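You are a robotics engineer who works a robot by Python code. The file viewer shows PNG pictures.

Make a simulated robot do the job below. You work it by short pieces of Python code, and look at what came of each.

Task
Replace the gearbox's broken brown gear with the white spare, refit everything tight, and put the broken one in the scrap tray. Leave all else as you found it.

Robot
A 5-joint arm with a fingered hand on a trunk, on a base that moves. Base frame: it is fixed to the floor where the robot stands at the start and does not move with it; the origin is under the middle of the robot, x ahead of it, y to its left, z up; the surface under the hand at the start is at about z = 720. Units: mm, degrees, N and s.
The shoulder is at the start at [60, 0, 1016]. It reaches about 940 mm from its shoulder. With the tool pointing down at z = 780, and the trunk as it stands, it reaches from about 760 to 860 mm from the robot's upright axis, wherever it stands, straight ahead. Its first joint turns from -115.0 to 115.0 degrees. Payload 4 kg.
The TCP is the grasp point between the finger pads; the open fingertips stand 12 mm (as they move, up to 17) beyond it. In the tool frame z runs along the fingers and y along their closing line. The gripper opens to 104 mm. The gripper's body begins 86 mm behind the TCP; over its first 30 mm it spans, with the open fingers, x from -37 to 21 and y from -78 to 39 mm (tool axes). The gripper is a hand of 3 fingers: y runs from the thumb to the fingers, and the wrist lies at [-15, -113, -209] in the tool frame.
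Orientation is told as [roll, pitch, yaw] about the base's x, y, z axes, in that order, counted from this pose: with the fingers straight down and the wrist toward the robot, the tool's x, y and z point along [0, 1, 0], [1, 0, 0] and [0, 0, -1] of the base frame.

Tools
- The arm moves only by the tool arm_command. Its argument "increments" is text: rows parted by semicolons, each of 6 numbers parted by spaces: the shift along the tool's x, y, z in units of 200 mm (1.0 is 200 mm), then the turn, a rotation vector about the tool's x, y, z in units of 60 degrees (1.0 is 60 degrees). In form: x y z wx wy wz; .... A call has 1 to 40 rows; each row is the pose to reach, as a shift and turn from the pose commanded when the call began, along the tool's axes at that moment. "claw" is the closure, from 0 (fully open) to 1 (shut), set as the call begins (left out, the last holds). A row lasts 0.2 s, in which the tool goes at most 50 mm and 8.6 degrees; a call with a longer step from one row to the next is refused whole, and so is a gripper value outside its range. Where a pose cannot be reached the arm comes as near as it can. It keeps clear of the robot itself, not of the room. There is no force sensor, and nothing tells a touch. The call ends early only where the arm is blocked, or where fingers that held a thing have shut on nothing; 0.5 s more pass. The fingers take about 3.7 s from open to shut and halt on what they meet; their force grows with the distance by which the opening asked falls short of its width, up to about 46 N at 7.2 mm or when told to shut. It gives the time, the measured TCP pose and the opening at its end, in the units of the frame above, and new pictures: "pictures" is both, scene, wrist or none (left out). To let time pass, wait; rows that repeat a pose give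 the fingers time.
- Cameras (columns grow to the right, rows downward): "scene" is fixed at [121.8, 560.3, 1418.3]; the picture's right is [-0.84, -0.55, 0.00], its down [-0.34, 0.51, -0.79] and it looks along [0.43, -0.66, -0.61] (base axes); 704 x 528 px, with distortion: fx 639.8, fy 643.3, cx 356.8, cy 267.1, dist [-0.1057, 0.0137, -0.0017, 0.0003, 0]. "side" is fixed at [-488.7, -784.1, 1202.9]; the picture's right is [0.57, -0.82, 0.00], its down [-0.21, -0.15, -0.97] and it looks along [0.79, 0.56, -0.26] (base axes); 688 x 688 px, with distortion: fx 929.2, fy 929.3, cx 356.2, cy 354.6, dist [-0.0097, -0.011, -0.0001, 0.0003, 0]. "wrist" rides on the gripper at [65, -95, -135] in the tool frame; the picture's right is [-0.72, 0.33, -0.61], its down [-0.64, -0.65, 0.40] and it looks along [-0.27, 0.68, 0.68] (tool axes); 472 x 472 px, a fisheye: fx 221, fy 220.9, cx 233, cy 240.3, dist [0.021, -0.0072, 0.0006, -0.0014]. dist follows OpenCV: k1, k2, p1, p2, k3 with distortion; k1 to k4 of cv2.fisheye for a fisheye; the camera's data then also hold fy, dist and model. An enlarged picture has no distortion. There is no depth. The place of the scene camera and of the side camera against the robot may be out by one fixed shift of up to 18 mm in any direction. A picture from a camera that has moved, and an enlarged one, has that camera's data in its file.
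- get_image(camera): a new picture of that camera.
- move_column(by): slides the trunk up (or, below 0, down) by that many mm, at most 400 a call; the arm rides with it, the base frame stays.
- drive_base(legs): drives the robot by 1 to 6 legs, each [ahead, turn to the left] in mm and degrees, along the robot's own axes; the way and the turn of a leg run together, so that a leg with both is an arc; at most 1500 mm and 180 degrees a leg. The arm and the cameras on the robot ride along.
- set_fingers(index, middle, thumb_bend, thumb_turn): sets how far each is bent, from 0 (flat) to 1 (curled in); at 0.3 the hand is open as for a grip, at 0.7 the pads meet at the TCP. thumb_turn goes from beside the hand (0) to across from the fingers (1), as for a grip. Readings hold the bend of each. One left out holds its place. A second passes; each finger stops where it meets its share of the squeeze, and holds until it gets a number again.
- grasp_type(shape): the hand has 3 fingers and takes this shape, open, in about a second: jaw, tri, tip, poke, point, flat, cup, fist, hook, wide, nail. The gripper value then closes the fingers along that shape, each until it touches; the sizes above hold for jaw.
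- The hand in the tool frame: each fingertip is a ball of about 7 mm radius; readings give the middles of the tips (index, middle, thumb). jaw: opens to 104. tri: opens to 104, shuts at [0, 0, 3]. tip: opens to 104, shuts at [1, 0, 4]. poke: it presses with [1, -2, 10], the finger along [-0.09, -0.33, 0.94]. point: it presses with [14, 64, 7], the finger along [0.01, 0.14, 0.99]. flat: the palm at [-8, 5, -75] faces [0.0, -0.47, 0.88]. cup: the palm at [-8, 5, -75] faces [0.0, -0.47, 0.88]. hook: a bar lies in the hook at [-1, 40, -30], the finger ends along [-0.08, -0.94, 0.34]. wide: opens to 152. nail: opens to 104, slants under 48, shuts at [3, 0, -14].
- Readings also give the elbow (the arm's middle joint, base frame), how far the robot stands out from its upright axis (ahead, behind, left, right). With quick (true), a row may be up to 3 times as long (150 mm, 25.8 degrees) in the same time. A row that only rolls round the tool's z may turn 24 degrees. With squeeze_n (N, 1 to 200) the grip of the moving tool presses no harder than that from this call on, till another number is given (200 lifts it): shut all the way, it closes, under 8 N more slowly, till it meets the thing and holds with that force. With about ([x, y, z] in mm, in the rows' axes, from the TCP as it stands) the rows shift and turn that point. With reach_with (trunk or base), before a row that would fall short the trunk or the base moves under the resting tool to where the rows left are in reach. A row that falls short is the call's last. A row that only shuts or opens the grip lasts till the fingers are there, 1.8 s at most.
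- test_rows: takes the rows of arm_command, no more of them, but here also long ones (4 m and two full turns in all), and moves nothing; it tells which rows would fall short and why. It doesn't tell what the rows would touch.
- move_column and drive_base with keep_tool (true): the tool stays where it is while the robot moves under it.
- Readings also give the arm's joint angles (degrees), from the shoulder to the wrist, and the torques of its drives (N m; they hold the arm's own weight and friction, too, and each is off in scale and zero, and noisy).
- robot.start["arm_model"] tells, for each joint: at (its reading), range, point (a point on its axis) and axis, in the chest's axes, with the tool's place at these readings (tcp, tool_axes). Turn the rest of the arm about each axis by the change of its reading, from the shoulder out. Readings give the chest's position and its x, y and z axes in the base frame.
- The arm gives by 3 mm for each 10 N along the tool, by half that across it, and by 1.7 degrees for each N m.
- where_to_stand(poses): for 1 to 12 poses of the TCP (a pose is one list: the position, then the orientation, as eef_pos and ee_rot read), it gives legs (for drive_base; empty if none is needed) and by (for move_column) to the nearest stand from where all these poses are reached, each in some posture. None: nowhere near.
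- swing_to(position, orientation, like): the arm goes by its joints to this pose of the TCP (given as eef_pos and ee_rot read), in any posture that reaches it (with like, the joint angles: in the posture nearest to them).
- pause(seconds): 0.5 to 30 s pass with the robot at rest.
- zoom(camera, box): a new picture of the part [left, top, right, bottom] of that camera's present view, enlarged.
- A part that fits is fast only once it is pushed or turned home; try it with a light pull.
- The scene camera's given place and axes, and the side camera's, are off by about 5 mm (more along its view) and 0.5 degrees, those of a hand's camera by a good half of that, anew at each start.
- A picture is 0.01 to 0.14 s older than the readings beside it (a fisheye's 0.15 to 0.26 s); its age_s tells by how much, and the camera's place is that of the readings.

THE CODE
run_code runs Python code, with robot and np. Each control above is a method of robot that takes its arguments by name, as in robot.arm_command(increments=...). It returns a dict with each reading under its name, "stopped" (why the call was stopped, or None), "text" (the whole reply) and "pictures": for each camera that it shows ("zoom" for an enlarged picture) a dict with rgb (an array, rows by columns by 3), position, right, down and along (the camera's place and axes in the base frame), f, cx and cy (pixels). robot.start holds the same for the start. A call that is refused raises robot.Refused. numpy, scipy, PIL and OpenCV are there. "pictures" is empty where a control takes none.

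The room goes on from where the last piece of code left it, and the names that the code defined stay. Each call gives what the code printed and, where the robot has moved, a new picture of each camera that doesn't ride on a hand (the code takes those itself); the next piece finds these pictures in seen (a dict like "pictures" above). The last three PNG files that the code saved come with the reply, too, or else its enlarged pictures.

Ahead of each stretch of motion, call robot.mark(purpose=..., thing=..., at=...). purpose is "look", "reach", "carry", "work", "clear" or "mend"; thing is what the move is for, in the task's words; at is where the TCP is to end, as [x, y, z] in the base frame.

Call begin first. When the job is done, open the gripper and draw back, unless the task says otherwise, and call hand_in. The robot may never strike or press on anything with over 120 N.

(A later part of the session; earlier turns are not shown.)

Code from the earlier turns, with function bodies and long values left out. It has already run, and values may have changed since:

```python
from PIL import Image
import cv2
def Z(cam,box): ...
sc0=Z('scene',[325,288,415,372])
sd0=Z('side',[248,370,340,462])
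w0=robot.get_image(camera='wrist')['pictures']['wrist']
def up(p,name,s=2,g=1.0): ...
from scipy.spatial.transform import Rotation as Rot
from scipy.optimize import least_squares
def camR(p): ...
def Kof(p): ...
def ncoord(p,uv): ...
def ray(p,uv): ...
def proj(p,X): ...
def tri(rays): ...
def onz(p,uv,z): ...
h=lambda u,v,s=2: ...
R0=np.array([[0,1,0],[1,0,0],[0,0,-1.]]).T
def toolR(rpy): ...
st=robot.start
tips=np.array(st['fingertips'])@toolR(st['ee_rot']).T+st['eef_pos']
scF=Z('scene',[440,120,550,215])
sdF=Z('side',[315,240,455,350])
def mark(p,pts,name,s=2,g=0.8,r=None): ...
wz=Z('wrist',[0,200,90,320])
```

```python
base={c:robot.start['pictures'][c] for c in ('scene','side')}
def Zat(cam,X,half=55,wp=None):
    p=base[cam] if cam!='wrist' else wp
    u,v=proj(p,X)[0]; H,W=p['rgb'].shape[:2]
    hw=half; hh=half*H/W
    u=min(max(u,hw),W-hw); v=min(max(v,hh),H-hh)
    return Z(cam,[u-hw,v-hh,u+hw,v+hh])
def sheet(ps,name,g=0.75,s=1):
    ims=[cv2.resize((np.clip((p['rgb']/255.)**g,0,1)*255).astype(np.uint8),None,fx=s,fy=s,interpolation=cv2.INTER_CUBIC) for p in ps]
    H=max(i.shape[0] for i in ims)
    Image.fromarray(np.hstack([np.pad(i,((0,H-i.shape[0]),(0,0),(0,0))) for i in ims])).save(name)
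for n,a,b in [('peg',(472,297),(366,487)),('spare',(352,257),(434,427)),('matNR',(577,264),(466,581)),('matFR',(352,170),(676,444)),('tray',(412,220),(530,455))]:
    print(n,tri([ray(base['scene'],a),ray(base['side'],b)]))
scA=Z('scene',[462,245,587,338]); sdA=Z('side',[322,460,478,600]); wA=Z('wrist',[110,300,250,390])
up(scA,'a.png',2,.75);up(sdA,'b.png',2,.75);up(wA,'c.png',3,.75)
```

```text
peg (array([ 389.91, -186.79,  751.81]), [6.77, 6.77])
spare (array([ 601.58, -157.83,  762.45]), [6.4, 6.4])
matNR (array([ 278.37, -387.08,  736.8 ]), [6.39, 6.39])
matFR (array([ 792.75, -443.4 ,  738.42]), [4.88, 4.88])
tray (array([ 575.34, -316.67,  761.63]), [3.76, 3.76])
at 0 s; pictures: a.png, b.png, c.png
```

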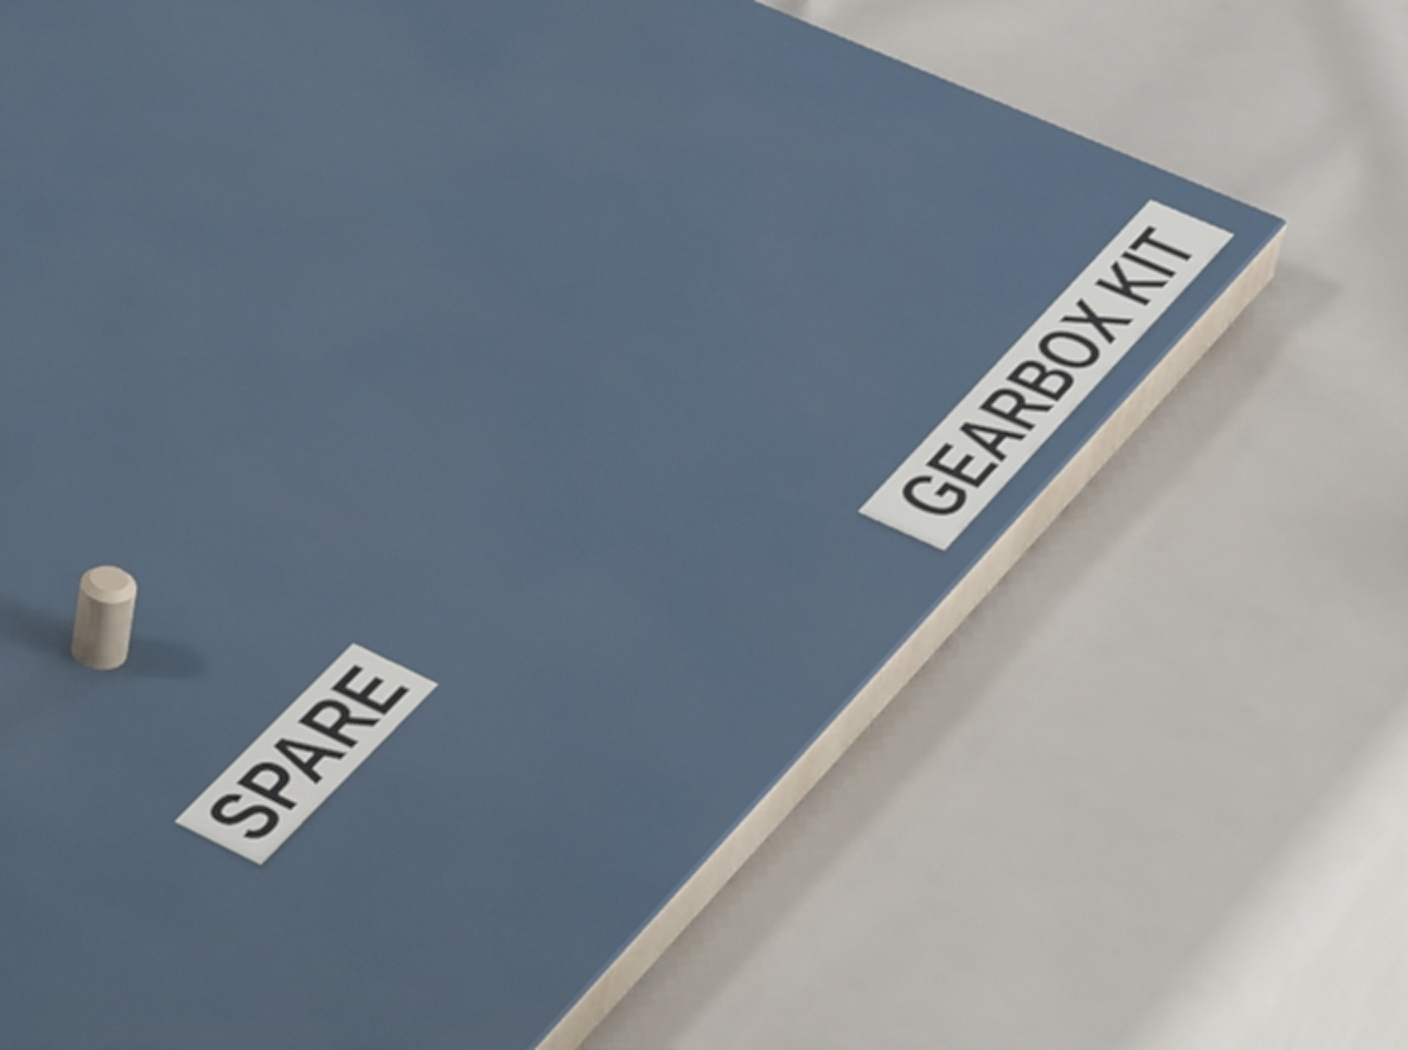

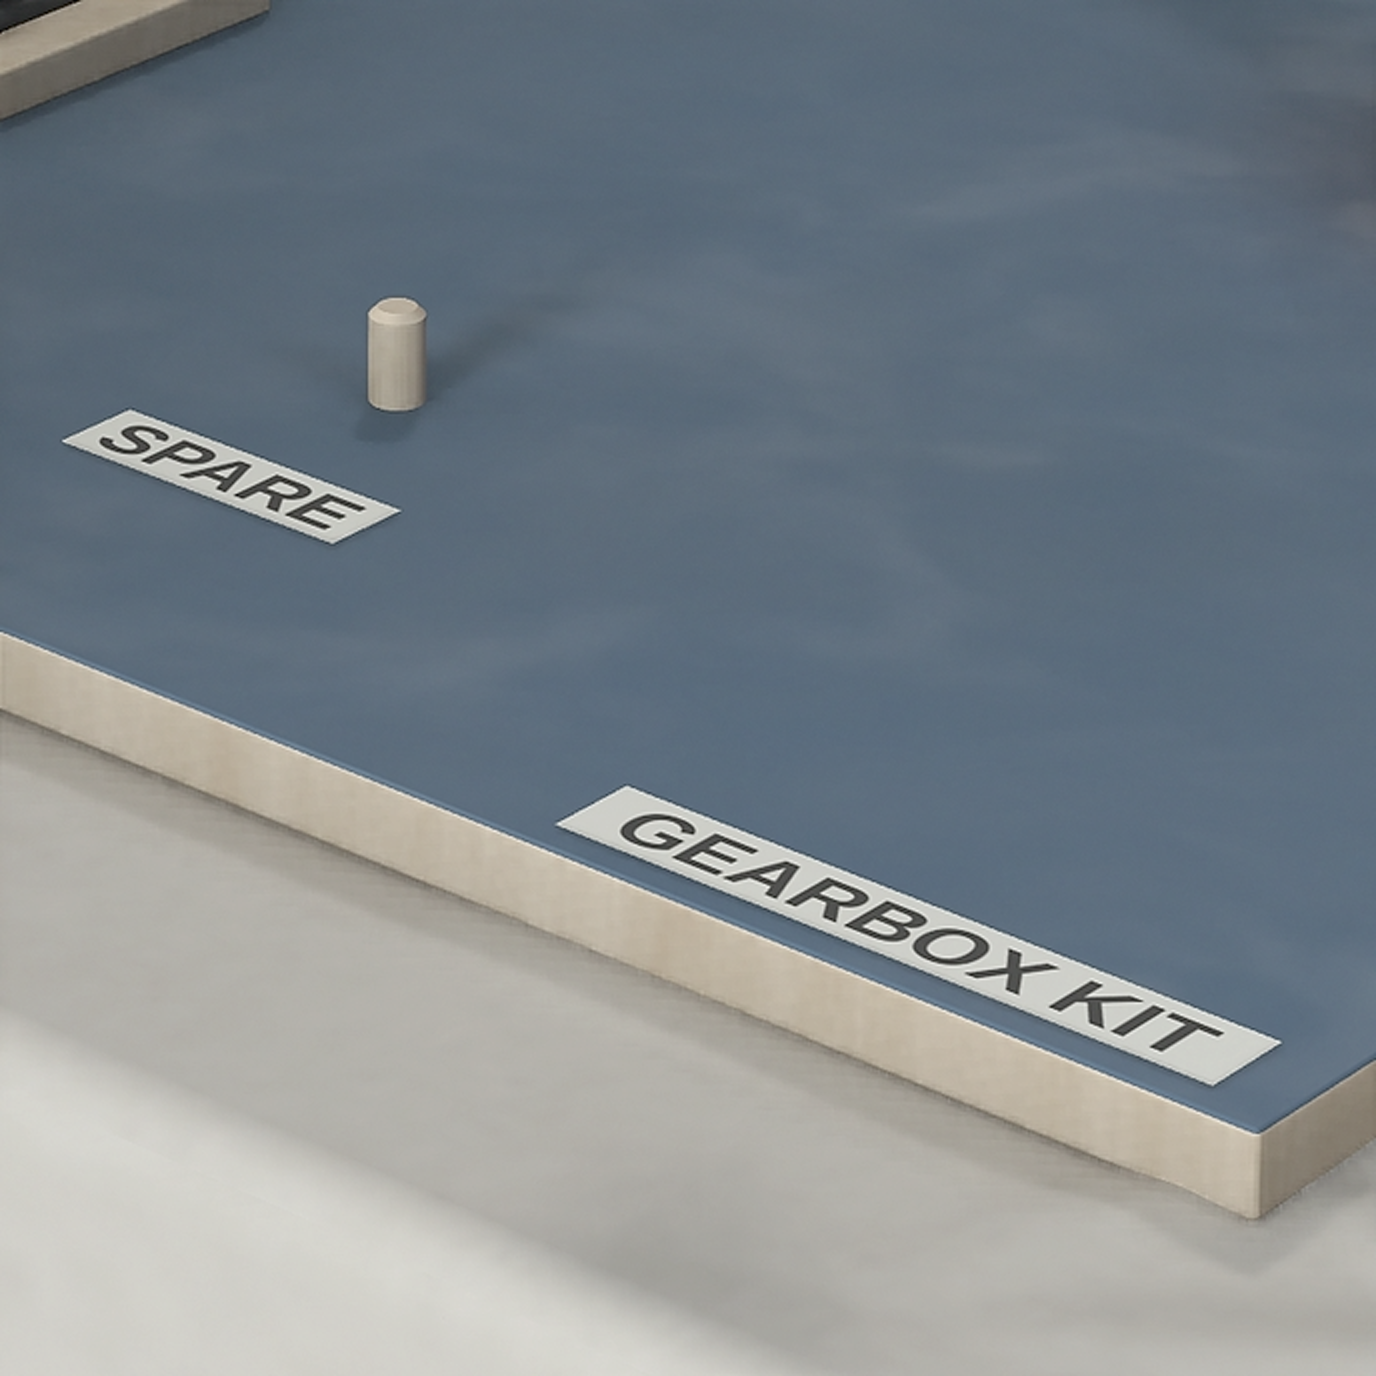

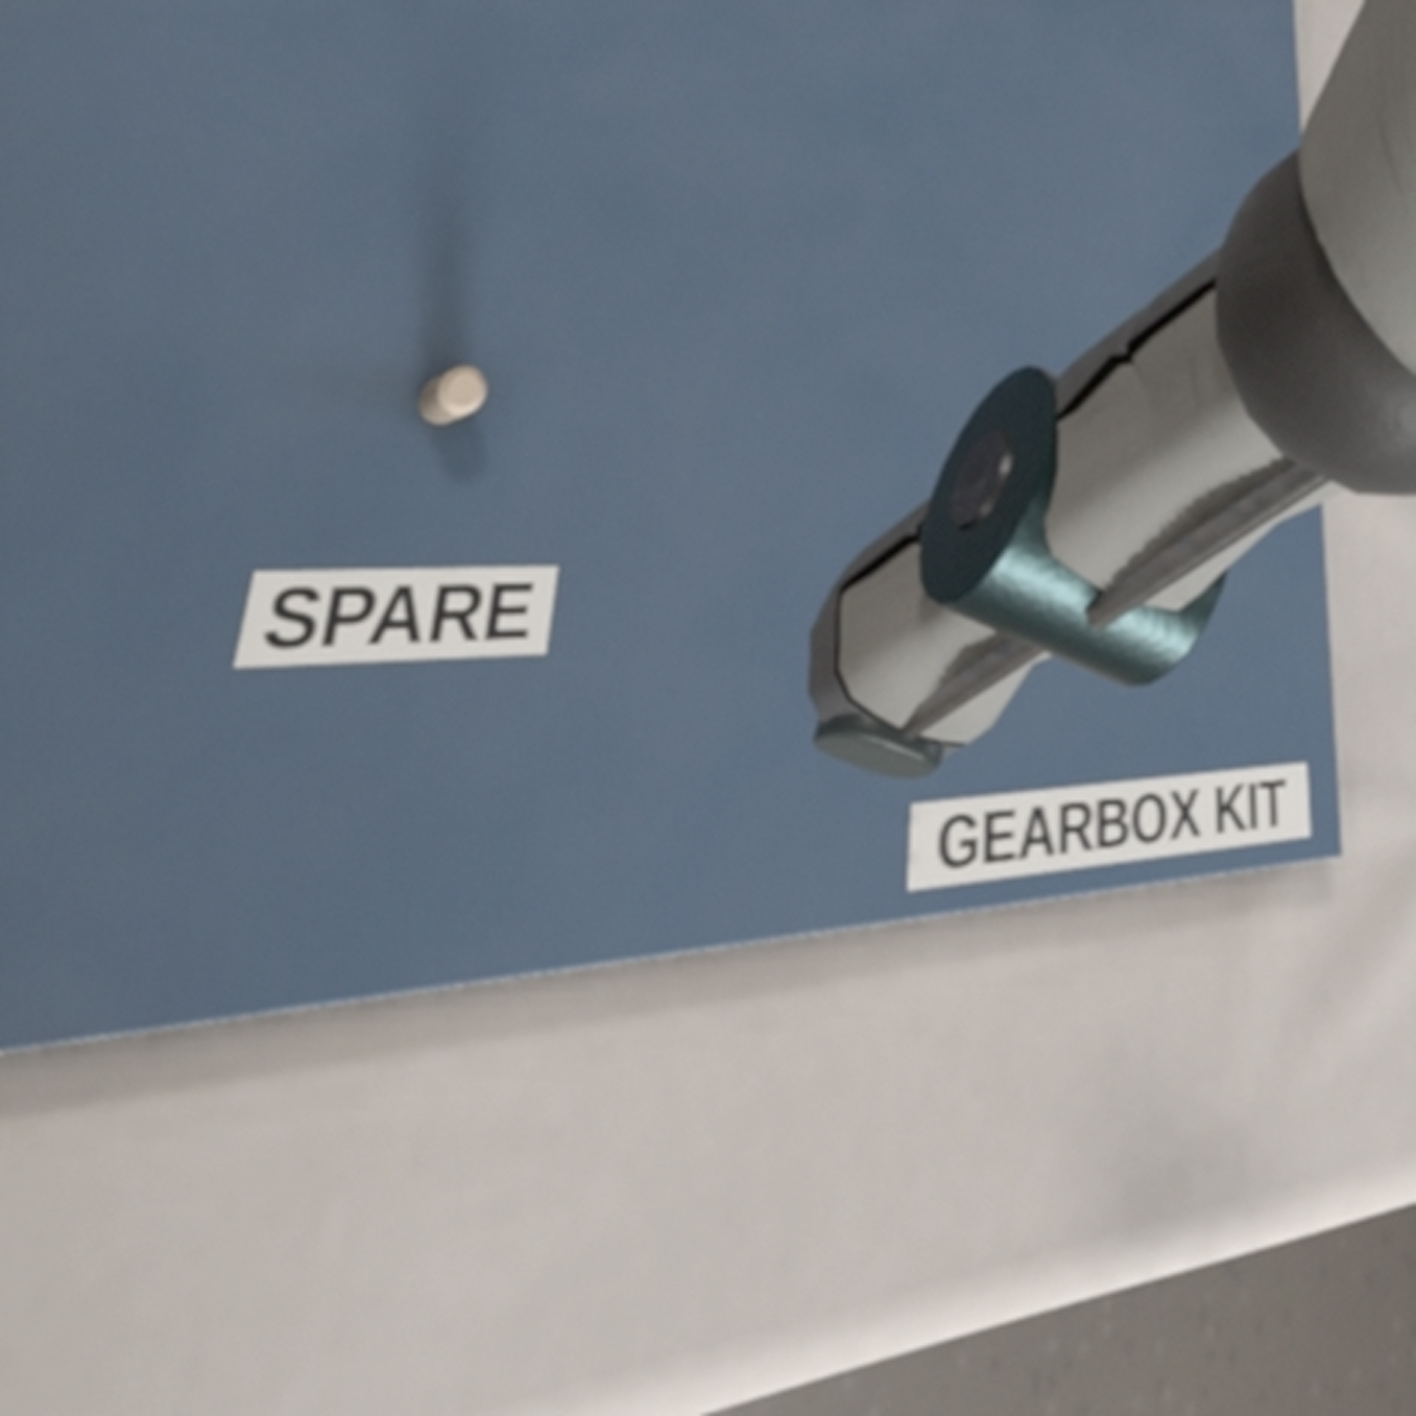

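```python
scB=Z('scene',[295,160,460,285]); sdB=Z('side',[400,380,690,500]); wB=Z('wrist',[95,150,270,275])
up(scB,'a.png',2,.75);up(sdB,'b.png',2,.75);up(wB,'c.png',3,.75)
```

```text
Traceback (most recent call last):
  File "code7", line 2, in <module>
    scB=Z('scene',[295,160,460,285]); sdB=Z('side',[400,380,690,500]); wB=Z('wrist',[95,150,270,275])
                                          ~^^^^^^^^^^^^^^^^^^^^^^^^^^
  File "code4", line 4, in Z
    p=robot.zoom(camera=cam,box=[int(round(b)) for b in box])['pictures']['zoom']
      ~~~~~~~~~~^^^^^^^^^^^^^^^^^^^^^^^^^^^^^^^^^^^^^^^^^^^^^
Refused: 690 is not a number from 0 to 688
at 0 s; pictures: 020_zoom.png
```

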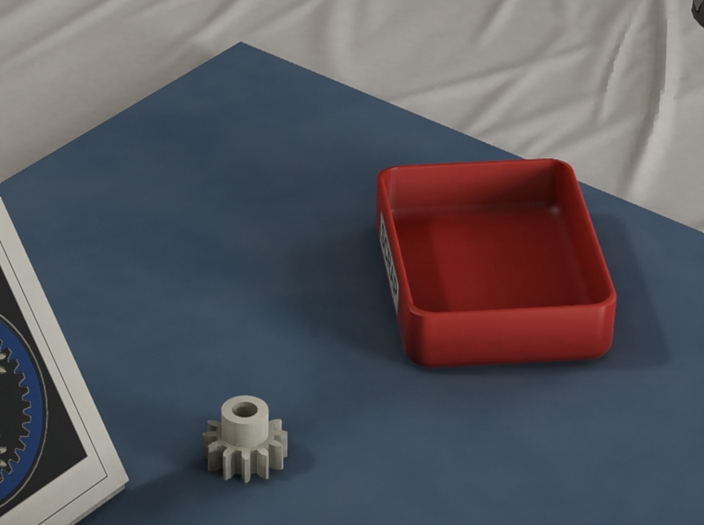

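```python
sdB=Z('side',[400,380,686,500]); wB=Z('wrist',[95,150,270,275])
up(scB,'a.png',2,.75);up(sdB,'b.png',2,.75);up(wB,'c.png',3,.75)
```

```text
at 0 s; pictures: a.png, b.png, c.png
```

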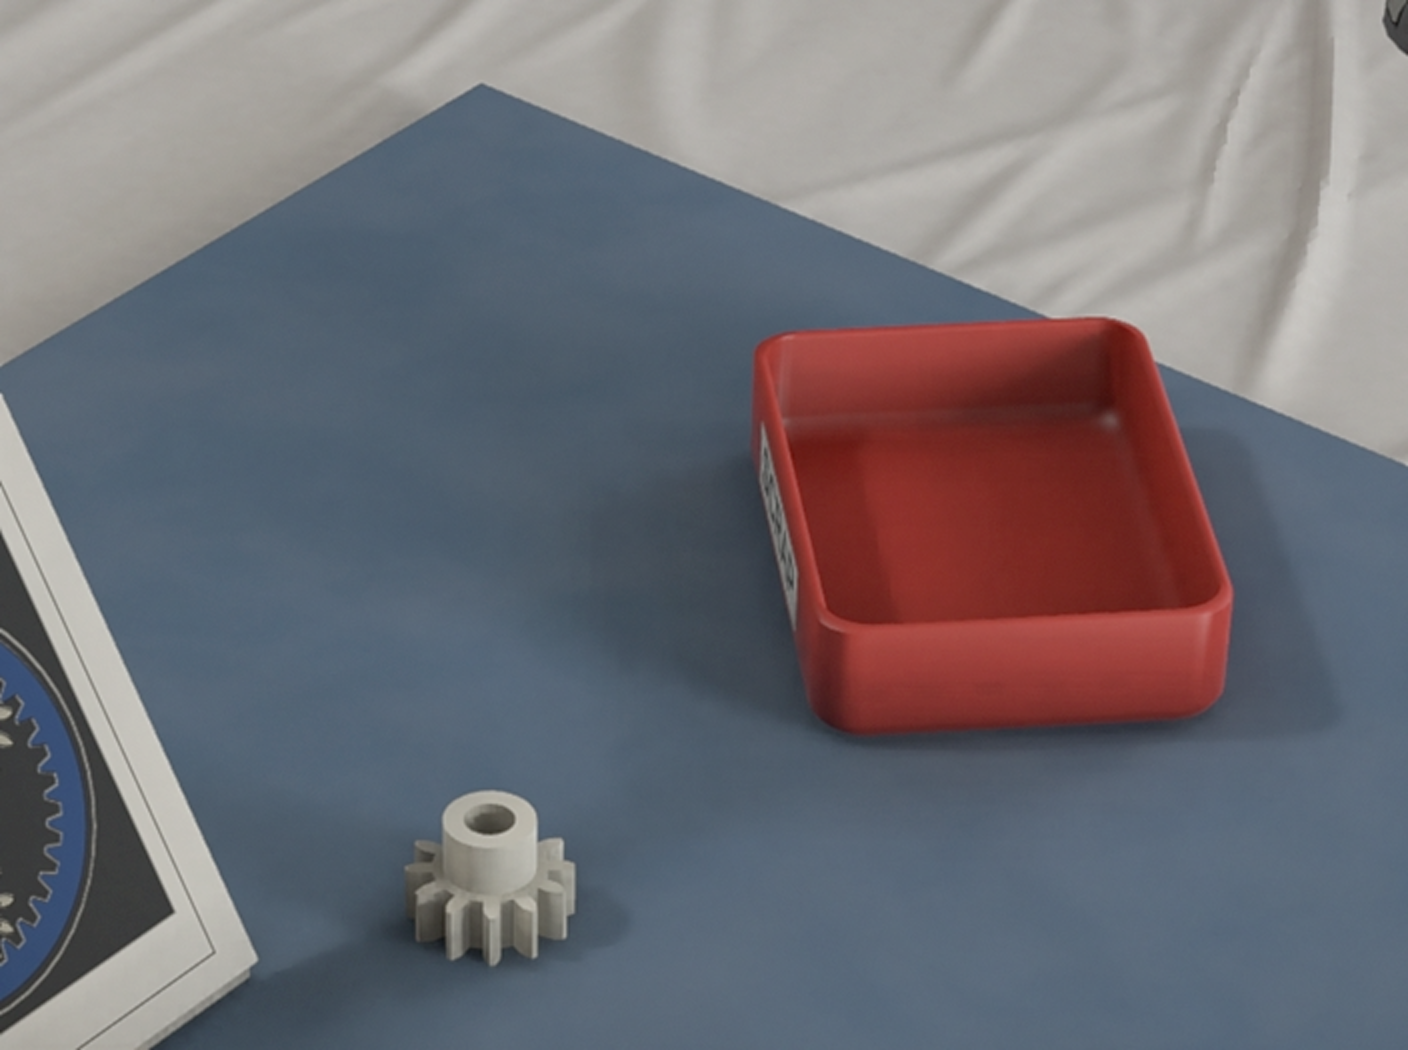

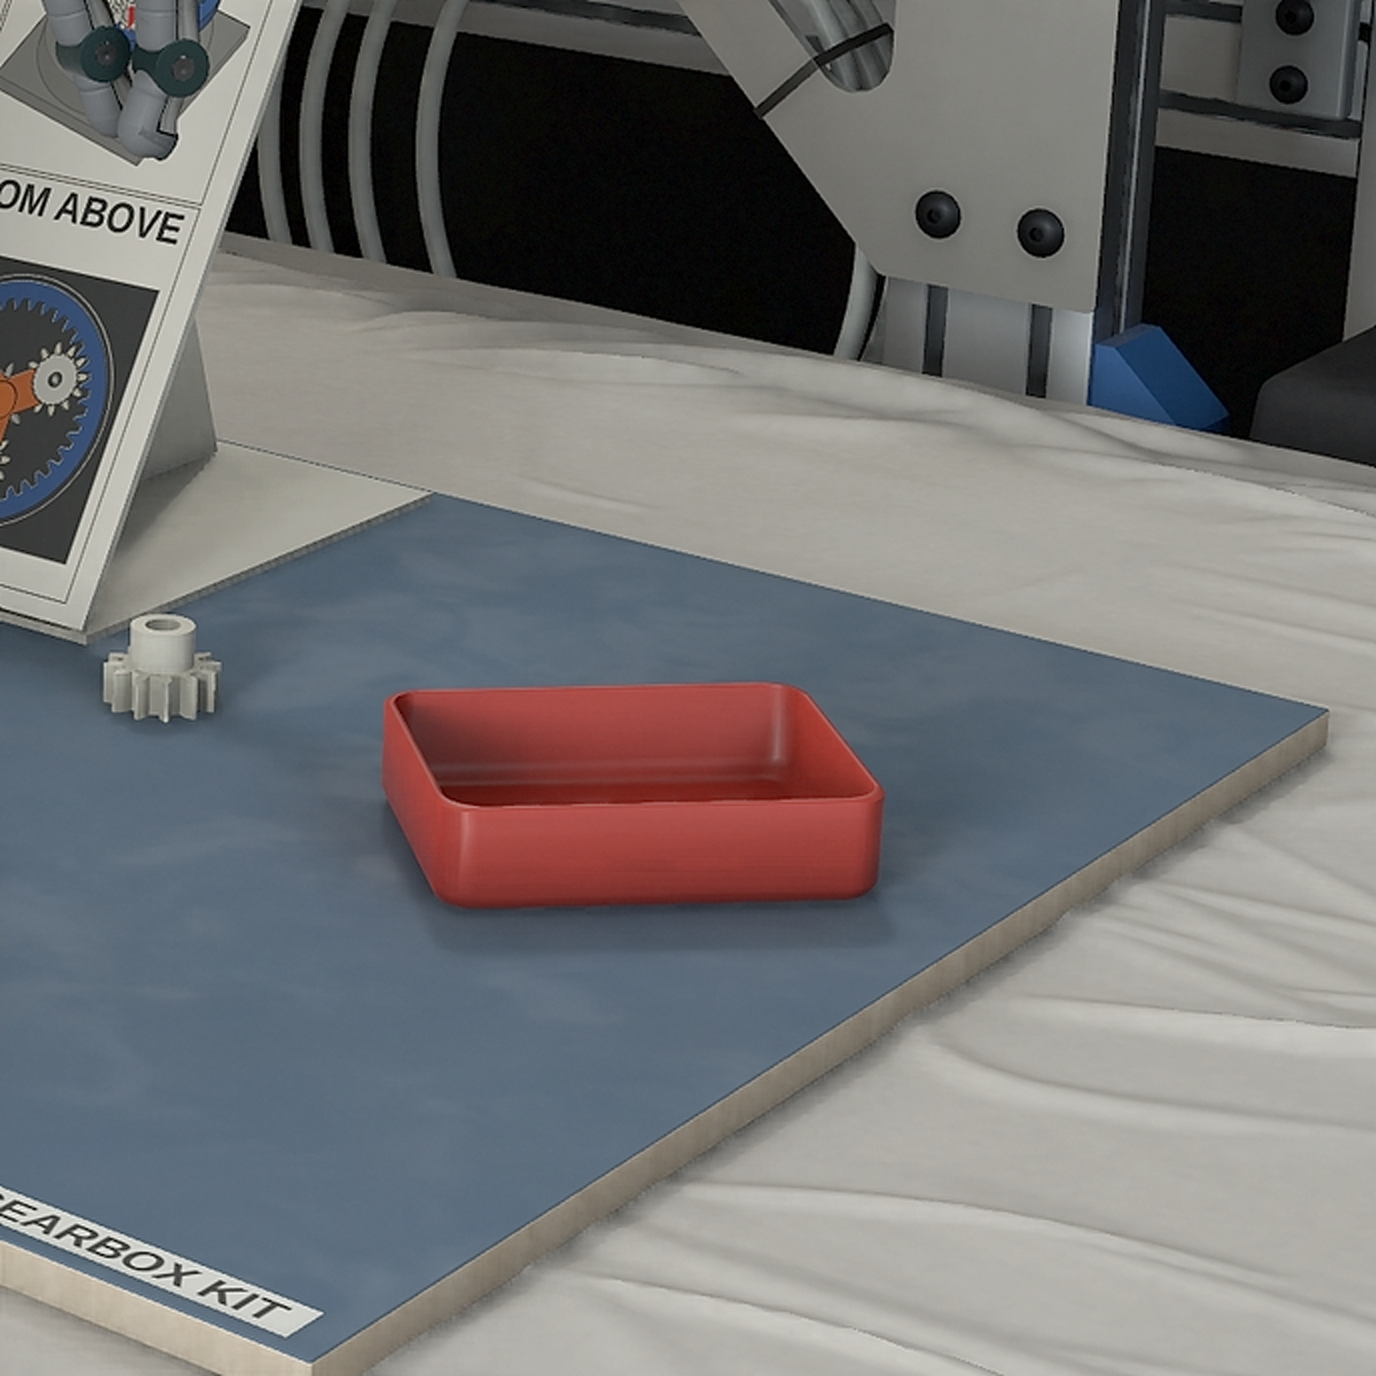

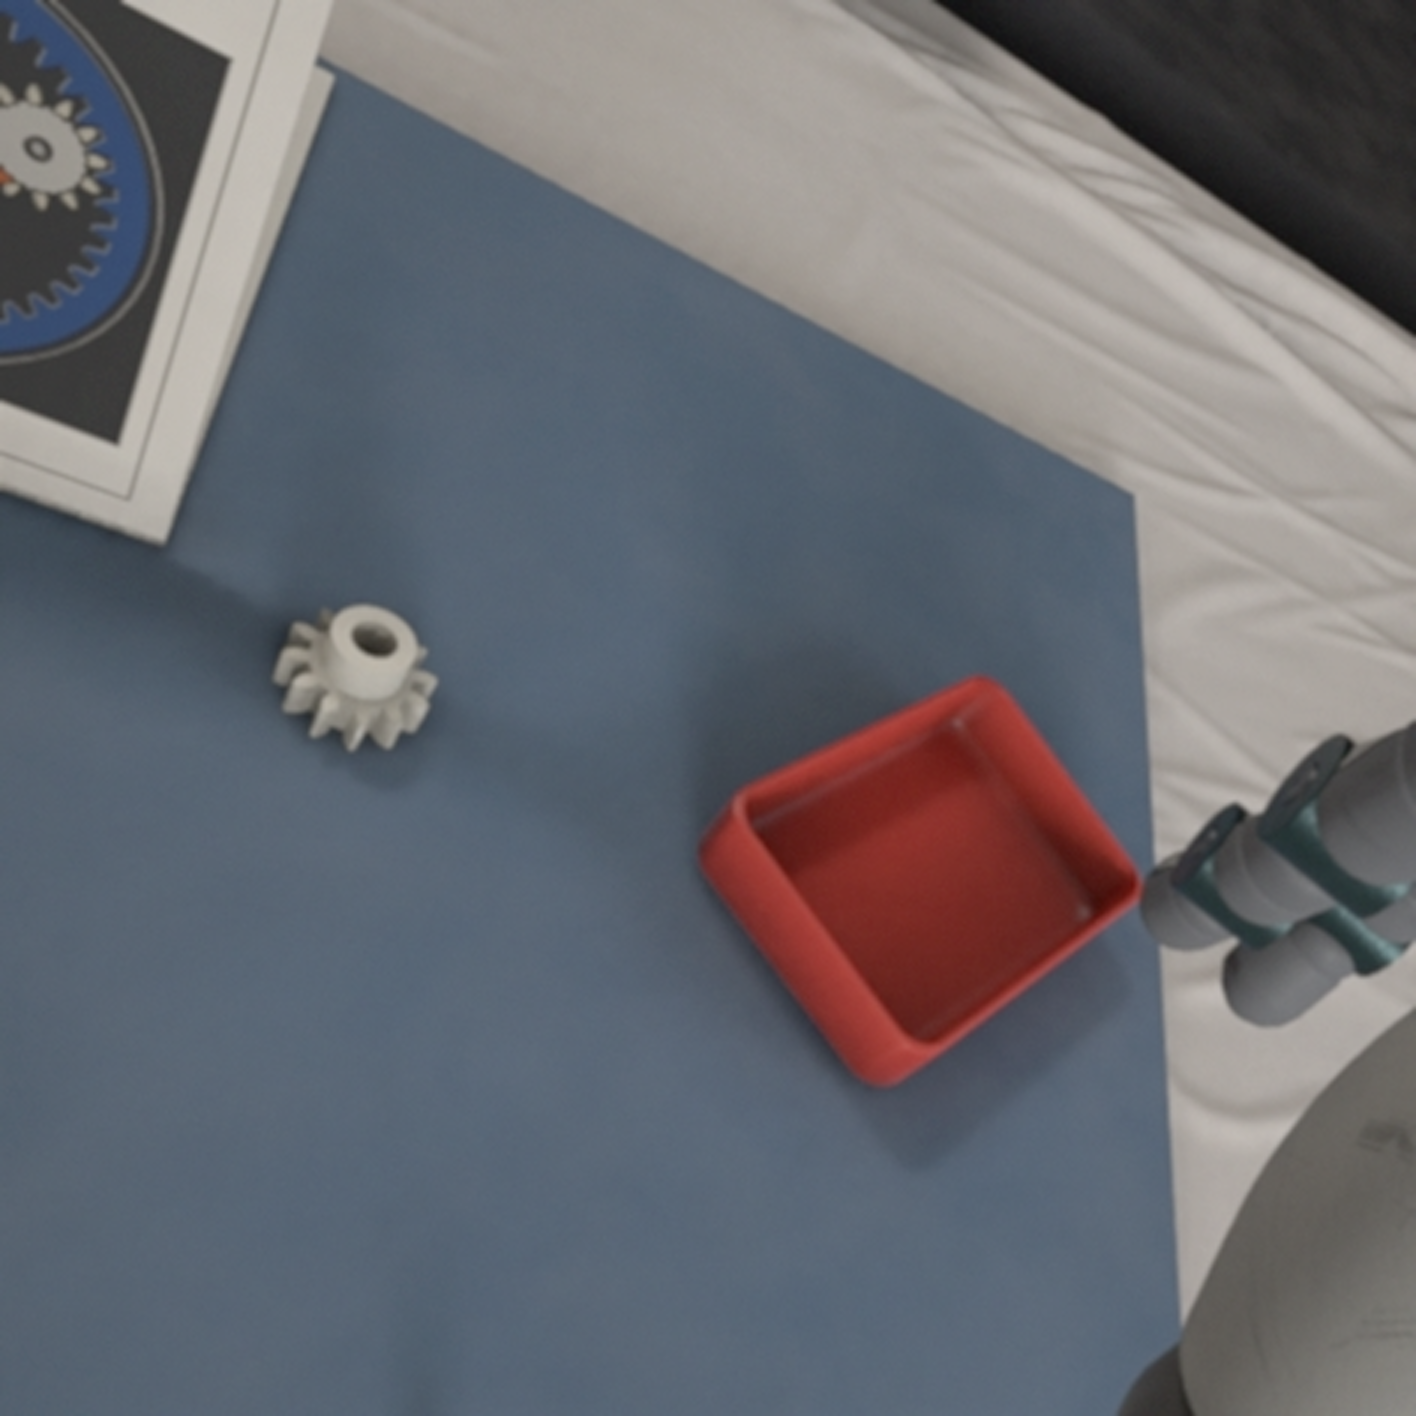

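```python
OBS=[] # cam, picture, uv, name, sigma(px), state
KN={}  # known points name->(X,sigma)
def add(cam,p,name,u,v,s=2,sig=1.0,state=None):
    q={k:x for k,x in p.items() if k!='rgb'}
    OBS.append(dict(cam=cam,p=q,n=ncoord(q,h(u,v,s))[0],name=name,sig=sig/q['f'],R=camR(q)))
for n,a,b,c in [('nB',(900,435),(427,471),(302,437)),('nL',(438,381),(581,305),(248,213)),('nR',(729,147),(975,415),(600,285))]:
    add('scene',sc0,n,*a);add('side',sd0,n,*b);add('wrist',wz,n,*c)
for n,a,b,c in [('m1',(175,822),(62,441),(233,668)),('m2',(353,644),(401,511),(559,565)),('m3',(439,684),(333,544),(547,654)),
                ('m5',(858,511),(626,786),(911,802)),('m6',(1151,200),(1282,1042),(1307,762)),('m7',(1234,235),(1214,1085),(1311,836)),('m8',(945,550),(556,824),(907,891)),('peg',(108,579),(397,305),(465,389))]:
    if n=='m1': b=(129,409); c=(253,571)
    add('scene',scA,n,*a);add('side',sdA,n,*b);add('wrist',wA,n,*c,s=3,sig=.6)
add('scene',scA,'m4',261,865);add('side',sdA,'m4',62,441);add('wrist',wA,'m4',233,668,s=3,sig=.6)
for n,a,b,c in [('mFR',(481,83),(1329,709),(1133,494)),('spare',(490,818),(163,624),(374,638)),('bk',(175,911),(66,564),(119,445))]:
    add('scene',scB,n,*a);add('side',sdB,n,*b);add('wrist',wB,n,*c,s=3,sig=.6)
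for i,(a,b) in enumerate([((344,476),(1058,936)),((453,459),(1130,976)),((868,889),(168,1026))]):
    KN[f't0_{i}']=(tips[i],1.0); add('scene',scF,f't0_{i}',*a,sig=3);add('side',sdF,f't0_{i}',*b,sig=3)
add('wrist',wB,'t0_0',1187,905,s=3,sig=2);add('wrist',wB,'t0_1',1268,981,s=3,sig=2)
CORR={c:np.zeros(6) for c in('scene','side','wrist')}; PT={}
def fix(p,cam):
    c=CORR[cam]; R=camR(p); q=dict(p); q['position']=p['position']+R@c[:3]
    R2=R@Rot.from_rotvec(np.radians(c[3:])).as_matrix(); q['right'],q['down'],q['along']=R2.T; return q
def BA(verbose=True):
    names=sorted({o['name'] for o in OBS}); idx={n:i for i,n in enumerate(names)}; cams=['scene','side','wrist']
    X0=[]
    for n in names:
        if n in KN: X0.append(KN[n][0])
        elif n in PT: X0.append(PT[n])
        else: X0.append(tri([(o['p']['position'],o['R']@o['n']/np.linalg.norm(o['n'])) for o in OBS if o['name']==n])[0])
    def res(x):
        C=x[:18].reshape(3,6);X=x[18:].reshape(-1,3);r=[]
        dR=[Rot.from_rotvec(np.radians(c[3:])).as_matrix() for c in C]
        for o in OBS:
            k=cams.index(o['cam']); c=((X[idx[o['name']]]-o['p']['position'])@o['R']-C[k,:3])@dR[k]
            r+=list((c[:2]/c[2]-o['n'][:2])/o['sig'])
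        for k,(sp,sr) in enumerate([(10,.5),(10,.5),(2.5,.3)]): r+=list(C[k,:3]/sp)+list(C[k,3:]/sr)
        for n,(P,s) in KN.items():
            if n in idx: r+=list((X[idx[n]]-P)/s)
        zs=np.array([X[idx[n],2] for n in names if n[0]=='m']); r+=list((zs-zs.mean())/.3)
        zs=np.array([X[idx[n],2] for n in ('nB','nL','nR')]); r+=list((zs-zs.mean())/.2)
        return np.array(r)
    s=least_squares(res,np.r_[np.concatenate([CORR[c] for c in cams]),np.concatenate(X0)],loss='soft_l1')
    for k,c in enumerate(cams): CORR[c]=s.x[6*k:6*k+6]
    cov=np.sqrt(np.diag(np.linalg.inv(s.jac.T@s.jac)))[18:].reshape(-1,3)
    for n in names: PT[n]=s.x[18:].reshape(-1,3)[idx[n]]
    if verbose:
        print(CORR); r=res(s.x); print('rms',np.sqrt((r**2).mean()))
        for n in names: print(n,PT[n],cov[idx[n]],(PT[n]-KN[n][0]) if n in KN else '')
        for i,o in enumerate(OBS):
            if np.abs(r[2*i:2*i+2]).max()>2: print('  big',o['cam'],o['name'],r[2*i:2*i+2])
BA()
```

```text
{'scene': array([ 7.52, 11.73,  0.29, -0.02,  0.06,  0.14]), 'side': array([-1.15,  0.76,  0.24, -0.05,  0.03,  0.04]), 'wrist': array([ 1.68,  0.07, -0.29,  0.04,  0.1 ,  0.04])}
rms 0.2815209245172163
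bk [ 630.28 -101.56  755.13] [1.77 1.28 1.57] 
m1 [ 358.12 -158.72  733.71] [0.87 0.85 1.57] 
m2 [ 352.5  -208.55  733.62] [0.87 0.83 1.57] 
m3 [ 338.38 -207.04  733.68] [0.88 0.83 1.57] 
m4 [ 344.15 -157.28  733.65] [0.88 0.86 1.57] 
m5 [ 301.46 -277.64  733.63] [1.02 0.98 1.57] 
m6 [ 289.98 -376.84  733.66] [1.21 1.34 1.58] 
m7 [ 276.09 -375.31  733.68] [1.26 1.35 1.58] 
m8 [ 287.38 -276.14  733.67] [1.06 1.   1.57] 
mFR [ 784.92 -443.57  733.62] [2.81 2.22 1.59] 
nB [434.06  -2.31 808.81] [1.07 1.37 1.26] 
nL [481.5   18.24 808.81] [1.23 1.49 1.27] 
nR [475.67 -33.13 808.85] [1.11 1.25 1.26] 
peg [ 383.05 -186.81  747.43] [0.83 0.81 1.51] 
spare [ 592.92 -157.9   757.97] [1.54 1.11 1.54] 
t0_0 [ 440.34 -227.86  951.19] [0.74 0.78 0.86] [0.1  0.32 0.85]
t0_1 [ 431.39 -242.77  950.08] [0.73 0.76 0.77] [-0.04 -0.15 -0.14]
t0_2 [ 340.17 -167.06  951.74] [0.76 0.77 0.87] [ 0.08 -0.02 -0.76]
at 0 s; pictures: none, as the robot has not moved
```

```python
P=fix(sd0,'side'); S=fix(sc0,'scene')
def zon(p,uv,C,r,s=2):
    # height where the ray meets the near side of an upright cylinder
    o,d=ray(p,h(*uv,s)); a=d[:2]@d[:2]; b=2*d[:2]@(o[:2]-C[:2]); c=((o[:2]-C[:2])**2).sum()-r*r
    D=max(b*b-4*a*c,0); t=(-b-np.sqrt(D))/2/a; return round((o+t*d)[2],1)
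def wid(p,du,X,s=2): return round(du/s*((X-p['position'])@p['along'])/p['f'],2)
nR=PT['nR'];C=(PT['nB']+PT['nL']+PT['nR'])/3;print('C',C,[np.linalg.norm(PT[k]-C) for k in('nB','nL','nR')])
print('nut dia',wid(P,1112-839,nR),'hole',wid(P,1010-939,nR),'collar',wid(P,1053-902,nR),'hub',wid(P,1082-878,nR),'knob',wid(P,756-561,C),'stem',wid(P,712-615,C),'ring',wid(P,1279-57,C),'sunhub',wid(P,744-593,C))
print('nut top',zon(P,(976,457),nR,12),'nut bot',zon(P,(978,561),nR,12),'collar bot',zon(P,(978,594),nR,7),'hub top',zon(P,(980,668),nR,9),'hub bot',zon(P,(980,792),nR,9))
print('knob top',zon(P,(658,182),C,0),'knob bot',zon(P,(659,333),C,9),'stem top',zon(P,(661,360),C,4.3),'stem bot',zon(P,(664,563),C,4.3),'ring top',zon(P,(668,948),C,55.5),'ring bot',zon(P,(670,1075),C,55.5))
am=robot.start['arm_model']
def FK(q,chest=None):
    T=np.eye(3);t=np.zeros(3)
    for i in range(7):
        ax=np.array(am['axis'][i]); 
        if not ax.any(): continue
        R=Rot.from_rotvec(ax/np.linalg.norm(ax)*np.radians(q[i]-am['at'][i])).as_matrix(); p=np.array(am['point'][i])
        t=t+T@(p-R@p); T=T@R
    return T@np.array(am['tcp'])+t+(chest if chest is not None else 0), T@np.array(am['tool_axes']).T
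for X in [(434,-2,803),(481,18,803),(434,-2,775),(434,-2,860),(593,-158,750),(570,-320,760),(420,-130,742)]:
    d=np.array(X[:2])-[60,0]; yaw=np.degrees(np.arctan2(d[1],d[0])-np.arcsin(15/np.linalg.norm(d)))
    r=robot.where_to_stand(poses=[[*map(float,X),0,0,float(yaw)]]); print(X,round(yaw,1),r['text'])
```

```text
C [463.74  -5.73 808.82] [np.float64(29.878280580006656), np.float64(29.829392075027254), np.float64(29.880731640572126)]
nut dia 25.17 hole 6.55 collar 13.92 hub 18.81 knob 18.06 stem 8.99 ring 113.19 sunhub 13.99
nut top 808.7 nut bot 798.7 collar bot 793.9 hub top 787.4 hub bot 775.3
knob top 829.5 knob bot 817.8 stem top 813.7 stem bot 794.0 ring top 774.8 ring bot 762.7
(434, -2, 803) -2.6 legs: []
by: 100.0
(481, 18, 803) 0.4 legs: []
by: 0.0
(434, -2, 775) -2.6 legs: []
by: -100.0
(434, -2, 860) -2.6 legs: []
by: -100.0
(593, -158, 750) -18.1 legs: []
by: 0.0
(570, -320, 760) -33.5 legs: []
by: 0.0
(420, -130, 742) -22.1 legs: []
by: 0.0
at 0 s; pictures: scene, side
```

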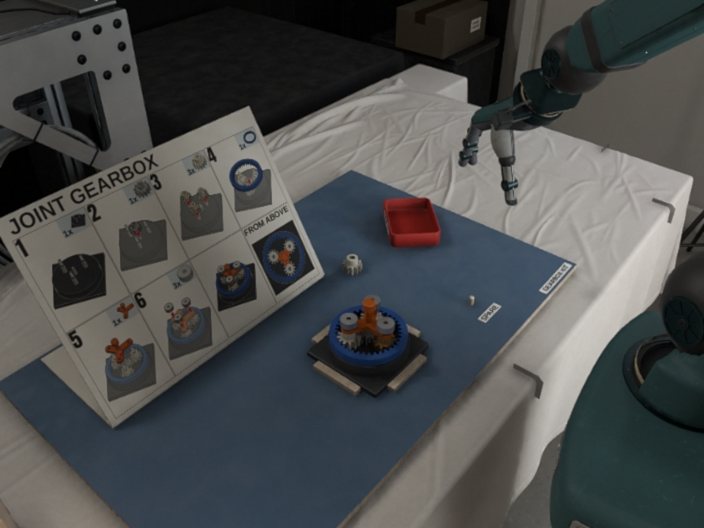

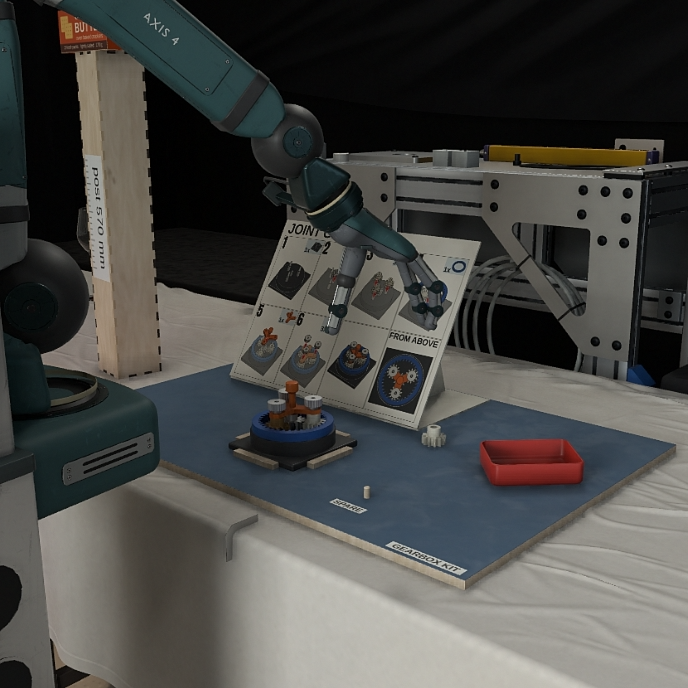

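```python
import time
W=np.array([-15,-113,-209.]); A=np.array([0,np.sin(np.radians(37)),np.cos(np.radians(37))])
ST=dict(robot.start)
def SH():
    ax=np.array(ST['chest axes']); return np.array(ST['chest position'])+60*ax[0]
def frame(u,v):
    u=u/np.linalg.norm(u); w=np.cross(u,v); w/=np.linalg.norm(w); return np.array([u,np.cross(w,u),w]).T
def Rloc(psi,eps=0,c=(0,1,0)):
    c=np.array(c,float);c/=np.linalg.norm(c); p,e=np.radians([psi,eps])
    cw=np.array([np.cos(e)*np.cos(p),np.cos(e)*np.sin(p),np.sin(e)])
    d=np.arcsin(A@c/np.hypot(cw[0],cw[2]))+np.arctan2(cw[2],cw[0])
    return frame(cw,np.array([np.sin(d),0,-np.cos(d)]))@frame(c,A).T
def place(P,Rl,m=(0,0,0),S=None):
    S=SHO if S is None else S; P=np.array(P,float); m=np.array(m,float)
    d=P[:2]-S[:2]; az=np.arctan2(d[1],d[0])+np.arcsin((Rl@(W-m))[1]/np.linalg.norm(d))
    R=Rot.from_rotvec([0,0,az]).as_matrix()@Rl
    return P-R@m,R
SHO=SH()
def IK(p,R,chest):
    def f(x):
        pp,RR=FK([x[0],x[1],0,x[2],0,x[3],x[4]],chest); return np.r_[pp-p,200*(RR-R).ravel()]
    s=least_squares(f,[0,20,120,10,0]); return s.x,round(np.linalg.norm(s.fun),1)
for back in (0,100):
    ch=np.array(ST['chest position'])-[back,0,0]
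    for X,psi in [((434,-2,803),0),((434,-2,803),30),((434,-2,803),42),((476,-33,803),-35),((476,-33,803),40),((570,-320,760),0)]:
        p,R=place(X,Rloc(psi),S=SHO-[back,0,0]); print(back,X,psi,IK(p,R,ch),p+R@W)
print(onz(w0,(290,425),0),onz(w0,(300,465),0))
a=Z('scene',[45,245,115,300]); up(a,'a.png',2,.6)
```

```text
0 (434, -2, 803) 0 (array([  2.7 ,  13.51, 148.54, -19.06,  -0.01]), np.float64(0.0)) [ 320.42  -11.67 1012.  ]
0 (434, -2, 803) 30 (array([ -1.2 ,  14.72, 152.54, -31.28, -38.78]), np.float64(0.1)) [297.23   5.65 997.71]
0 (434, -2, 803) 42 (array([ -2.89,  20.9 , 157.76, -52.74, -56.93]), np.float64(0.1)) [261.64  10.86 966.71]
0 (476, -33, 803) -35 (array([  9.54,  21.96, 149.3 , -38.54,  45.91]), np.float64(0.1)) [309.17 -41.39 972.62]
0 (476, -33, 803) 40 (array([  1.93,  21.55, 149.31, -42.64, -53.62]), np.float64(0.1)) [312.71  -7.84 974.4 ]
0 (570, -320, 760) 0 (array([ 33.57,  42.75, 102.86,  -2.61,  -0.01]), np.float64(0.0)) [ 467.55 -270.02  969.  ]
100 (434, -2, 803) 0 (array([  2.13,  23.47, 130.14, -10.61,  -0.01]), np.float64(0.0)) [ 320.52  -12.8  1012.  ]
100 (434, -2, 803) 30 (array([ -0.94,  23.58, 134.49, -22.1 , -38.78]), np.float64(0.0)) [297.27   6.26 997.71]
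100 (434, -2, 803) 42 (array([ -2.27,  26.53, 140.37, -40.98, -56.93]), np.float64(0.1)) [261.78  12.7  966.71]
100 (476, -33, 803) -35 (array([  7.7 ,  29.3 , 131.17, -27.75,  45.91]), np.float64(0.1)) [309.53 -46.75 972.62]
100 (476, -33, 803) 40 (array([  1.56,  28.99, 131.21, -31.98, -53.61]), np.float64(0.1)) [312.55  -8.9  974.4 ]
100 (570, -320, 760) 0 (array([28.97, 53.45, 80.61,  8.93, -0.01]), np.float64(0.0)) [ 463.87 -278.41  969.  ]
[ -398.68 -1330.64     0.  ] [ -826.92 -1388.76     0.  ]
at 0 s; pictures: a.png
```

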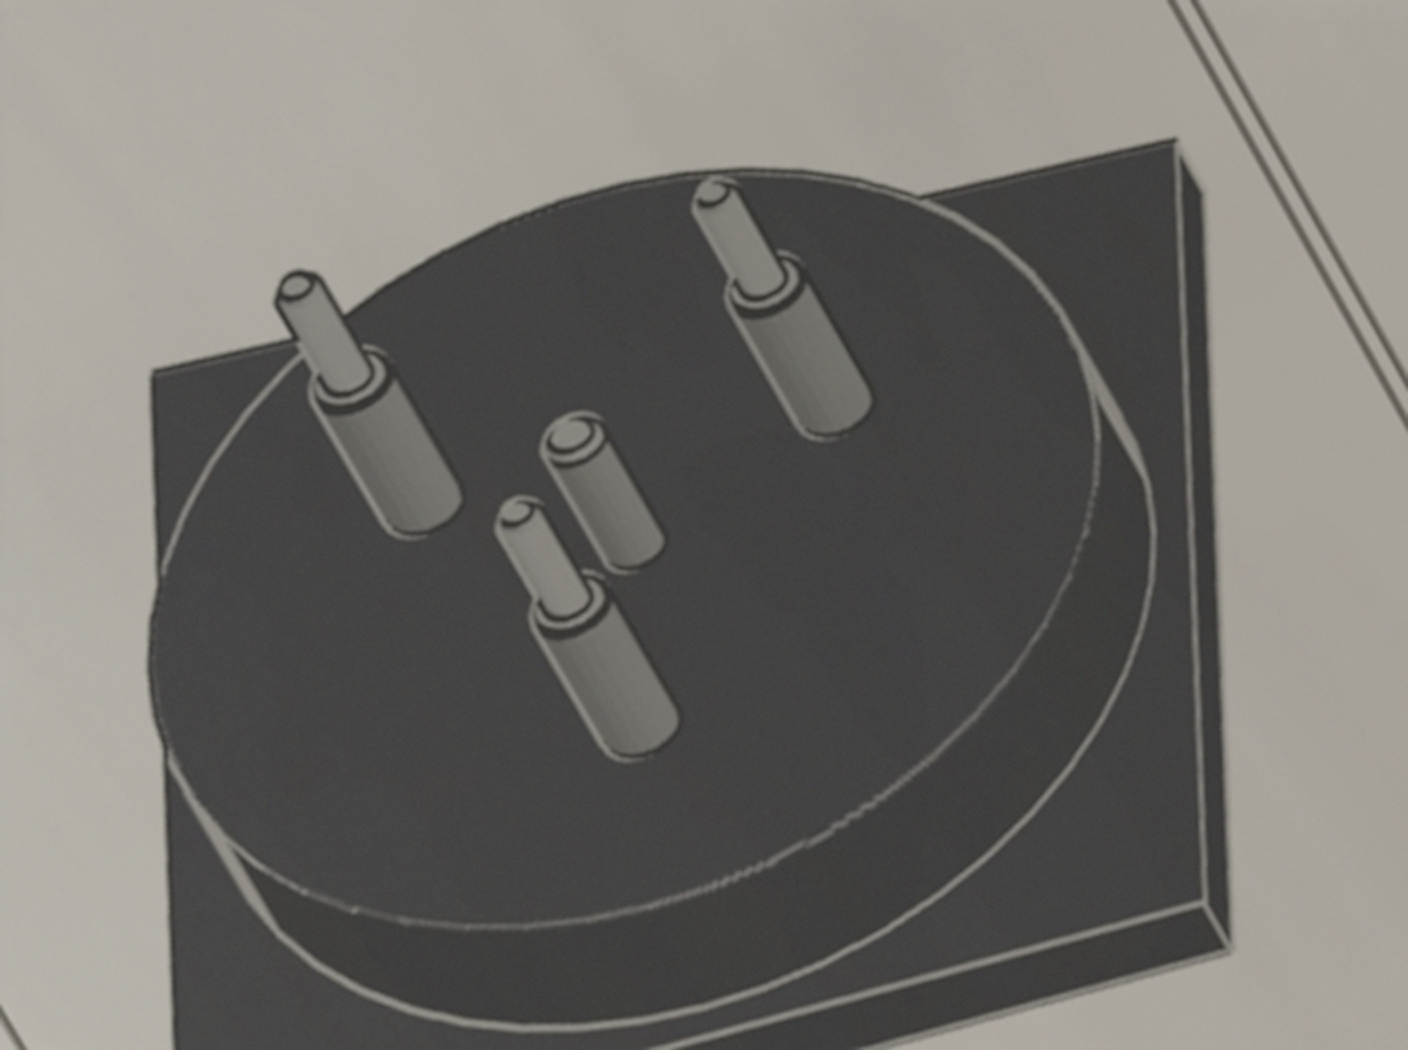

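```python
LOG=[]
def upd(r,show=True):
    global SHO
    for k,v in r.items():
        if k not in('pictures',): ST[k]=v
    LOG.append({k:v for k,v in r.items() if k not in('pictures','text')})
    if show:
        print({k:r.get(k) for k in('stopped','clock','eef_pos','ee_rot','grip_width','bend','fingertips','joint angles','joint torques','chest position')})
    return r
robot.mark(purpose='reach',thing='gearbox nuts',at=[289,-200,954])
r=upd(robot.drive_base(legs=[[-100,0]])); print(r['text'])
r=upd(robot.grasp_type(shape='tip')); print(r['text'])
SHO=SH(); print(SHO)
```

```text
{'stopped': None, 'clock': 1.6, 'eef_pos': [290.7, -199.5, 952.6], 'ee_rot': [0.4, 0.0, -34.1], 'grip_width': 103.6, 'bend': [0.3, 0.3, 0.3, 0.97], 'fingertips': [[5.7, 58.0, 3.5], [-11.2, 58.8, 3.5], [0.2, -59.2, 1.3]], 'joint angles': [33.7, -11.0, 0.0, 140.0, 0.0, 14.0, 0.6], 'joint torques': [0.16, -4.11, 0.06, -7.73, -0.02, -0.49, -0.18], 'chest position': [-100.0, 0.9, 1016.8]}
clock: 1.6
eef_pos: [290.7, -199.5, 952.6]
ee_rot: [0.4, 0.0, -34.1]
grip_width: 103.6
shape: jaw
bend: [0.3, 0.3, 0.3, 0.97]
fingertips: [[5.7, 58.0, 3.5], [-11.2, 58.8, 3.5], [0.2, -59.2, 1.3]]
joint angles: [33.7, -11.0, 0.0, 140.0, 0.0, 14.0, 0.6]
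joint torques: [0.16, -4.11, 0.06, -7.73, -0.02, -0.49, -0.18]
elbow: [-64.3, 17.9, 1357.2]
trunk travel left (down, up): [-529.0, 461.0]
robot x, y, heading: [-100.0, 3.8, -0.2]
stands out: [452.0, 286.0, 326.0, 326.0]
chest position: [-100.0, 0.9, 1016.8]
chest axes: [[1.0, 0.0, -0.0004], [0.0, 1.0, -0.0001], [0.0004, 0.0001, 1.0]]
{'stopped': None, 'clock': 2.5, 'eef_pos': [290.4, -199.6, 952.8], 'ee_rot': [0.4, 0.0, -34.1], 'grip_width': 98.1, 'bend': [0.31, 0.92, 0.3, 0.97], 'fingertips': [[0.0, 57.6, 1.3], [-8.7, -2.8, -44.4], [0.2, -59.2, 1.3]], 'joint angles': [33.7, -11.0, 0.0, 140.0, 0.0, 14.0, 0.6], 'joint torques': [0.12, -4.18, 0.09, -7.61, -0.02, -0.55, -0.17], 'chest position': [-100.3, 0.8, 1016.8]}
clock: 2.5
eef_pos: [290.4, -199.6, 952.8]
ee_rot: [0.4, 0.0, -34.1]
grip_width: 98.1
shape: tip
bend: [0.31, 0.92, 0.3, 0.97]
fingertips: [[0.0, 57.6, 1.3], [-8.7, -2.8, -44.4], [0.2, -59.2, 1.3]]
joint angles: [33.7, -11.0, 0.0, 140.0, 0.0, 14.0, 0.6]
joint torques: [0.12, -4.18, 0.09, -7.61, -0.02, -0.55, -0.17]
elbow: [-64.3, 17.9, 1357.2]
trunk travel left (down, up): [-529.0, 461.0]
robot x, y, heading: [-99.9, 3.8, -0.2]
stands out: [448.0, 286.0, 326.0, 326.0]
chest position: [-100.3, 0.8, 1016.8]
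chest axes: [[1.0, 0.0, 0.0], [0.0, 1.0, 0.0], [0.0, 0.0, 1.0]]
[ -40.3    0.8 1016.8]
at 3 s; pictures: scene, side
```

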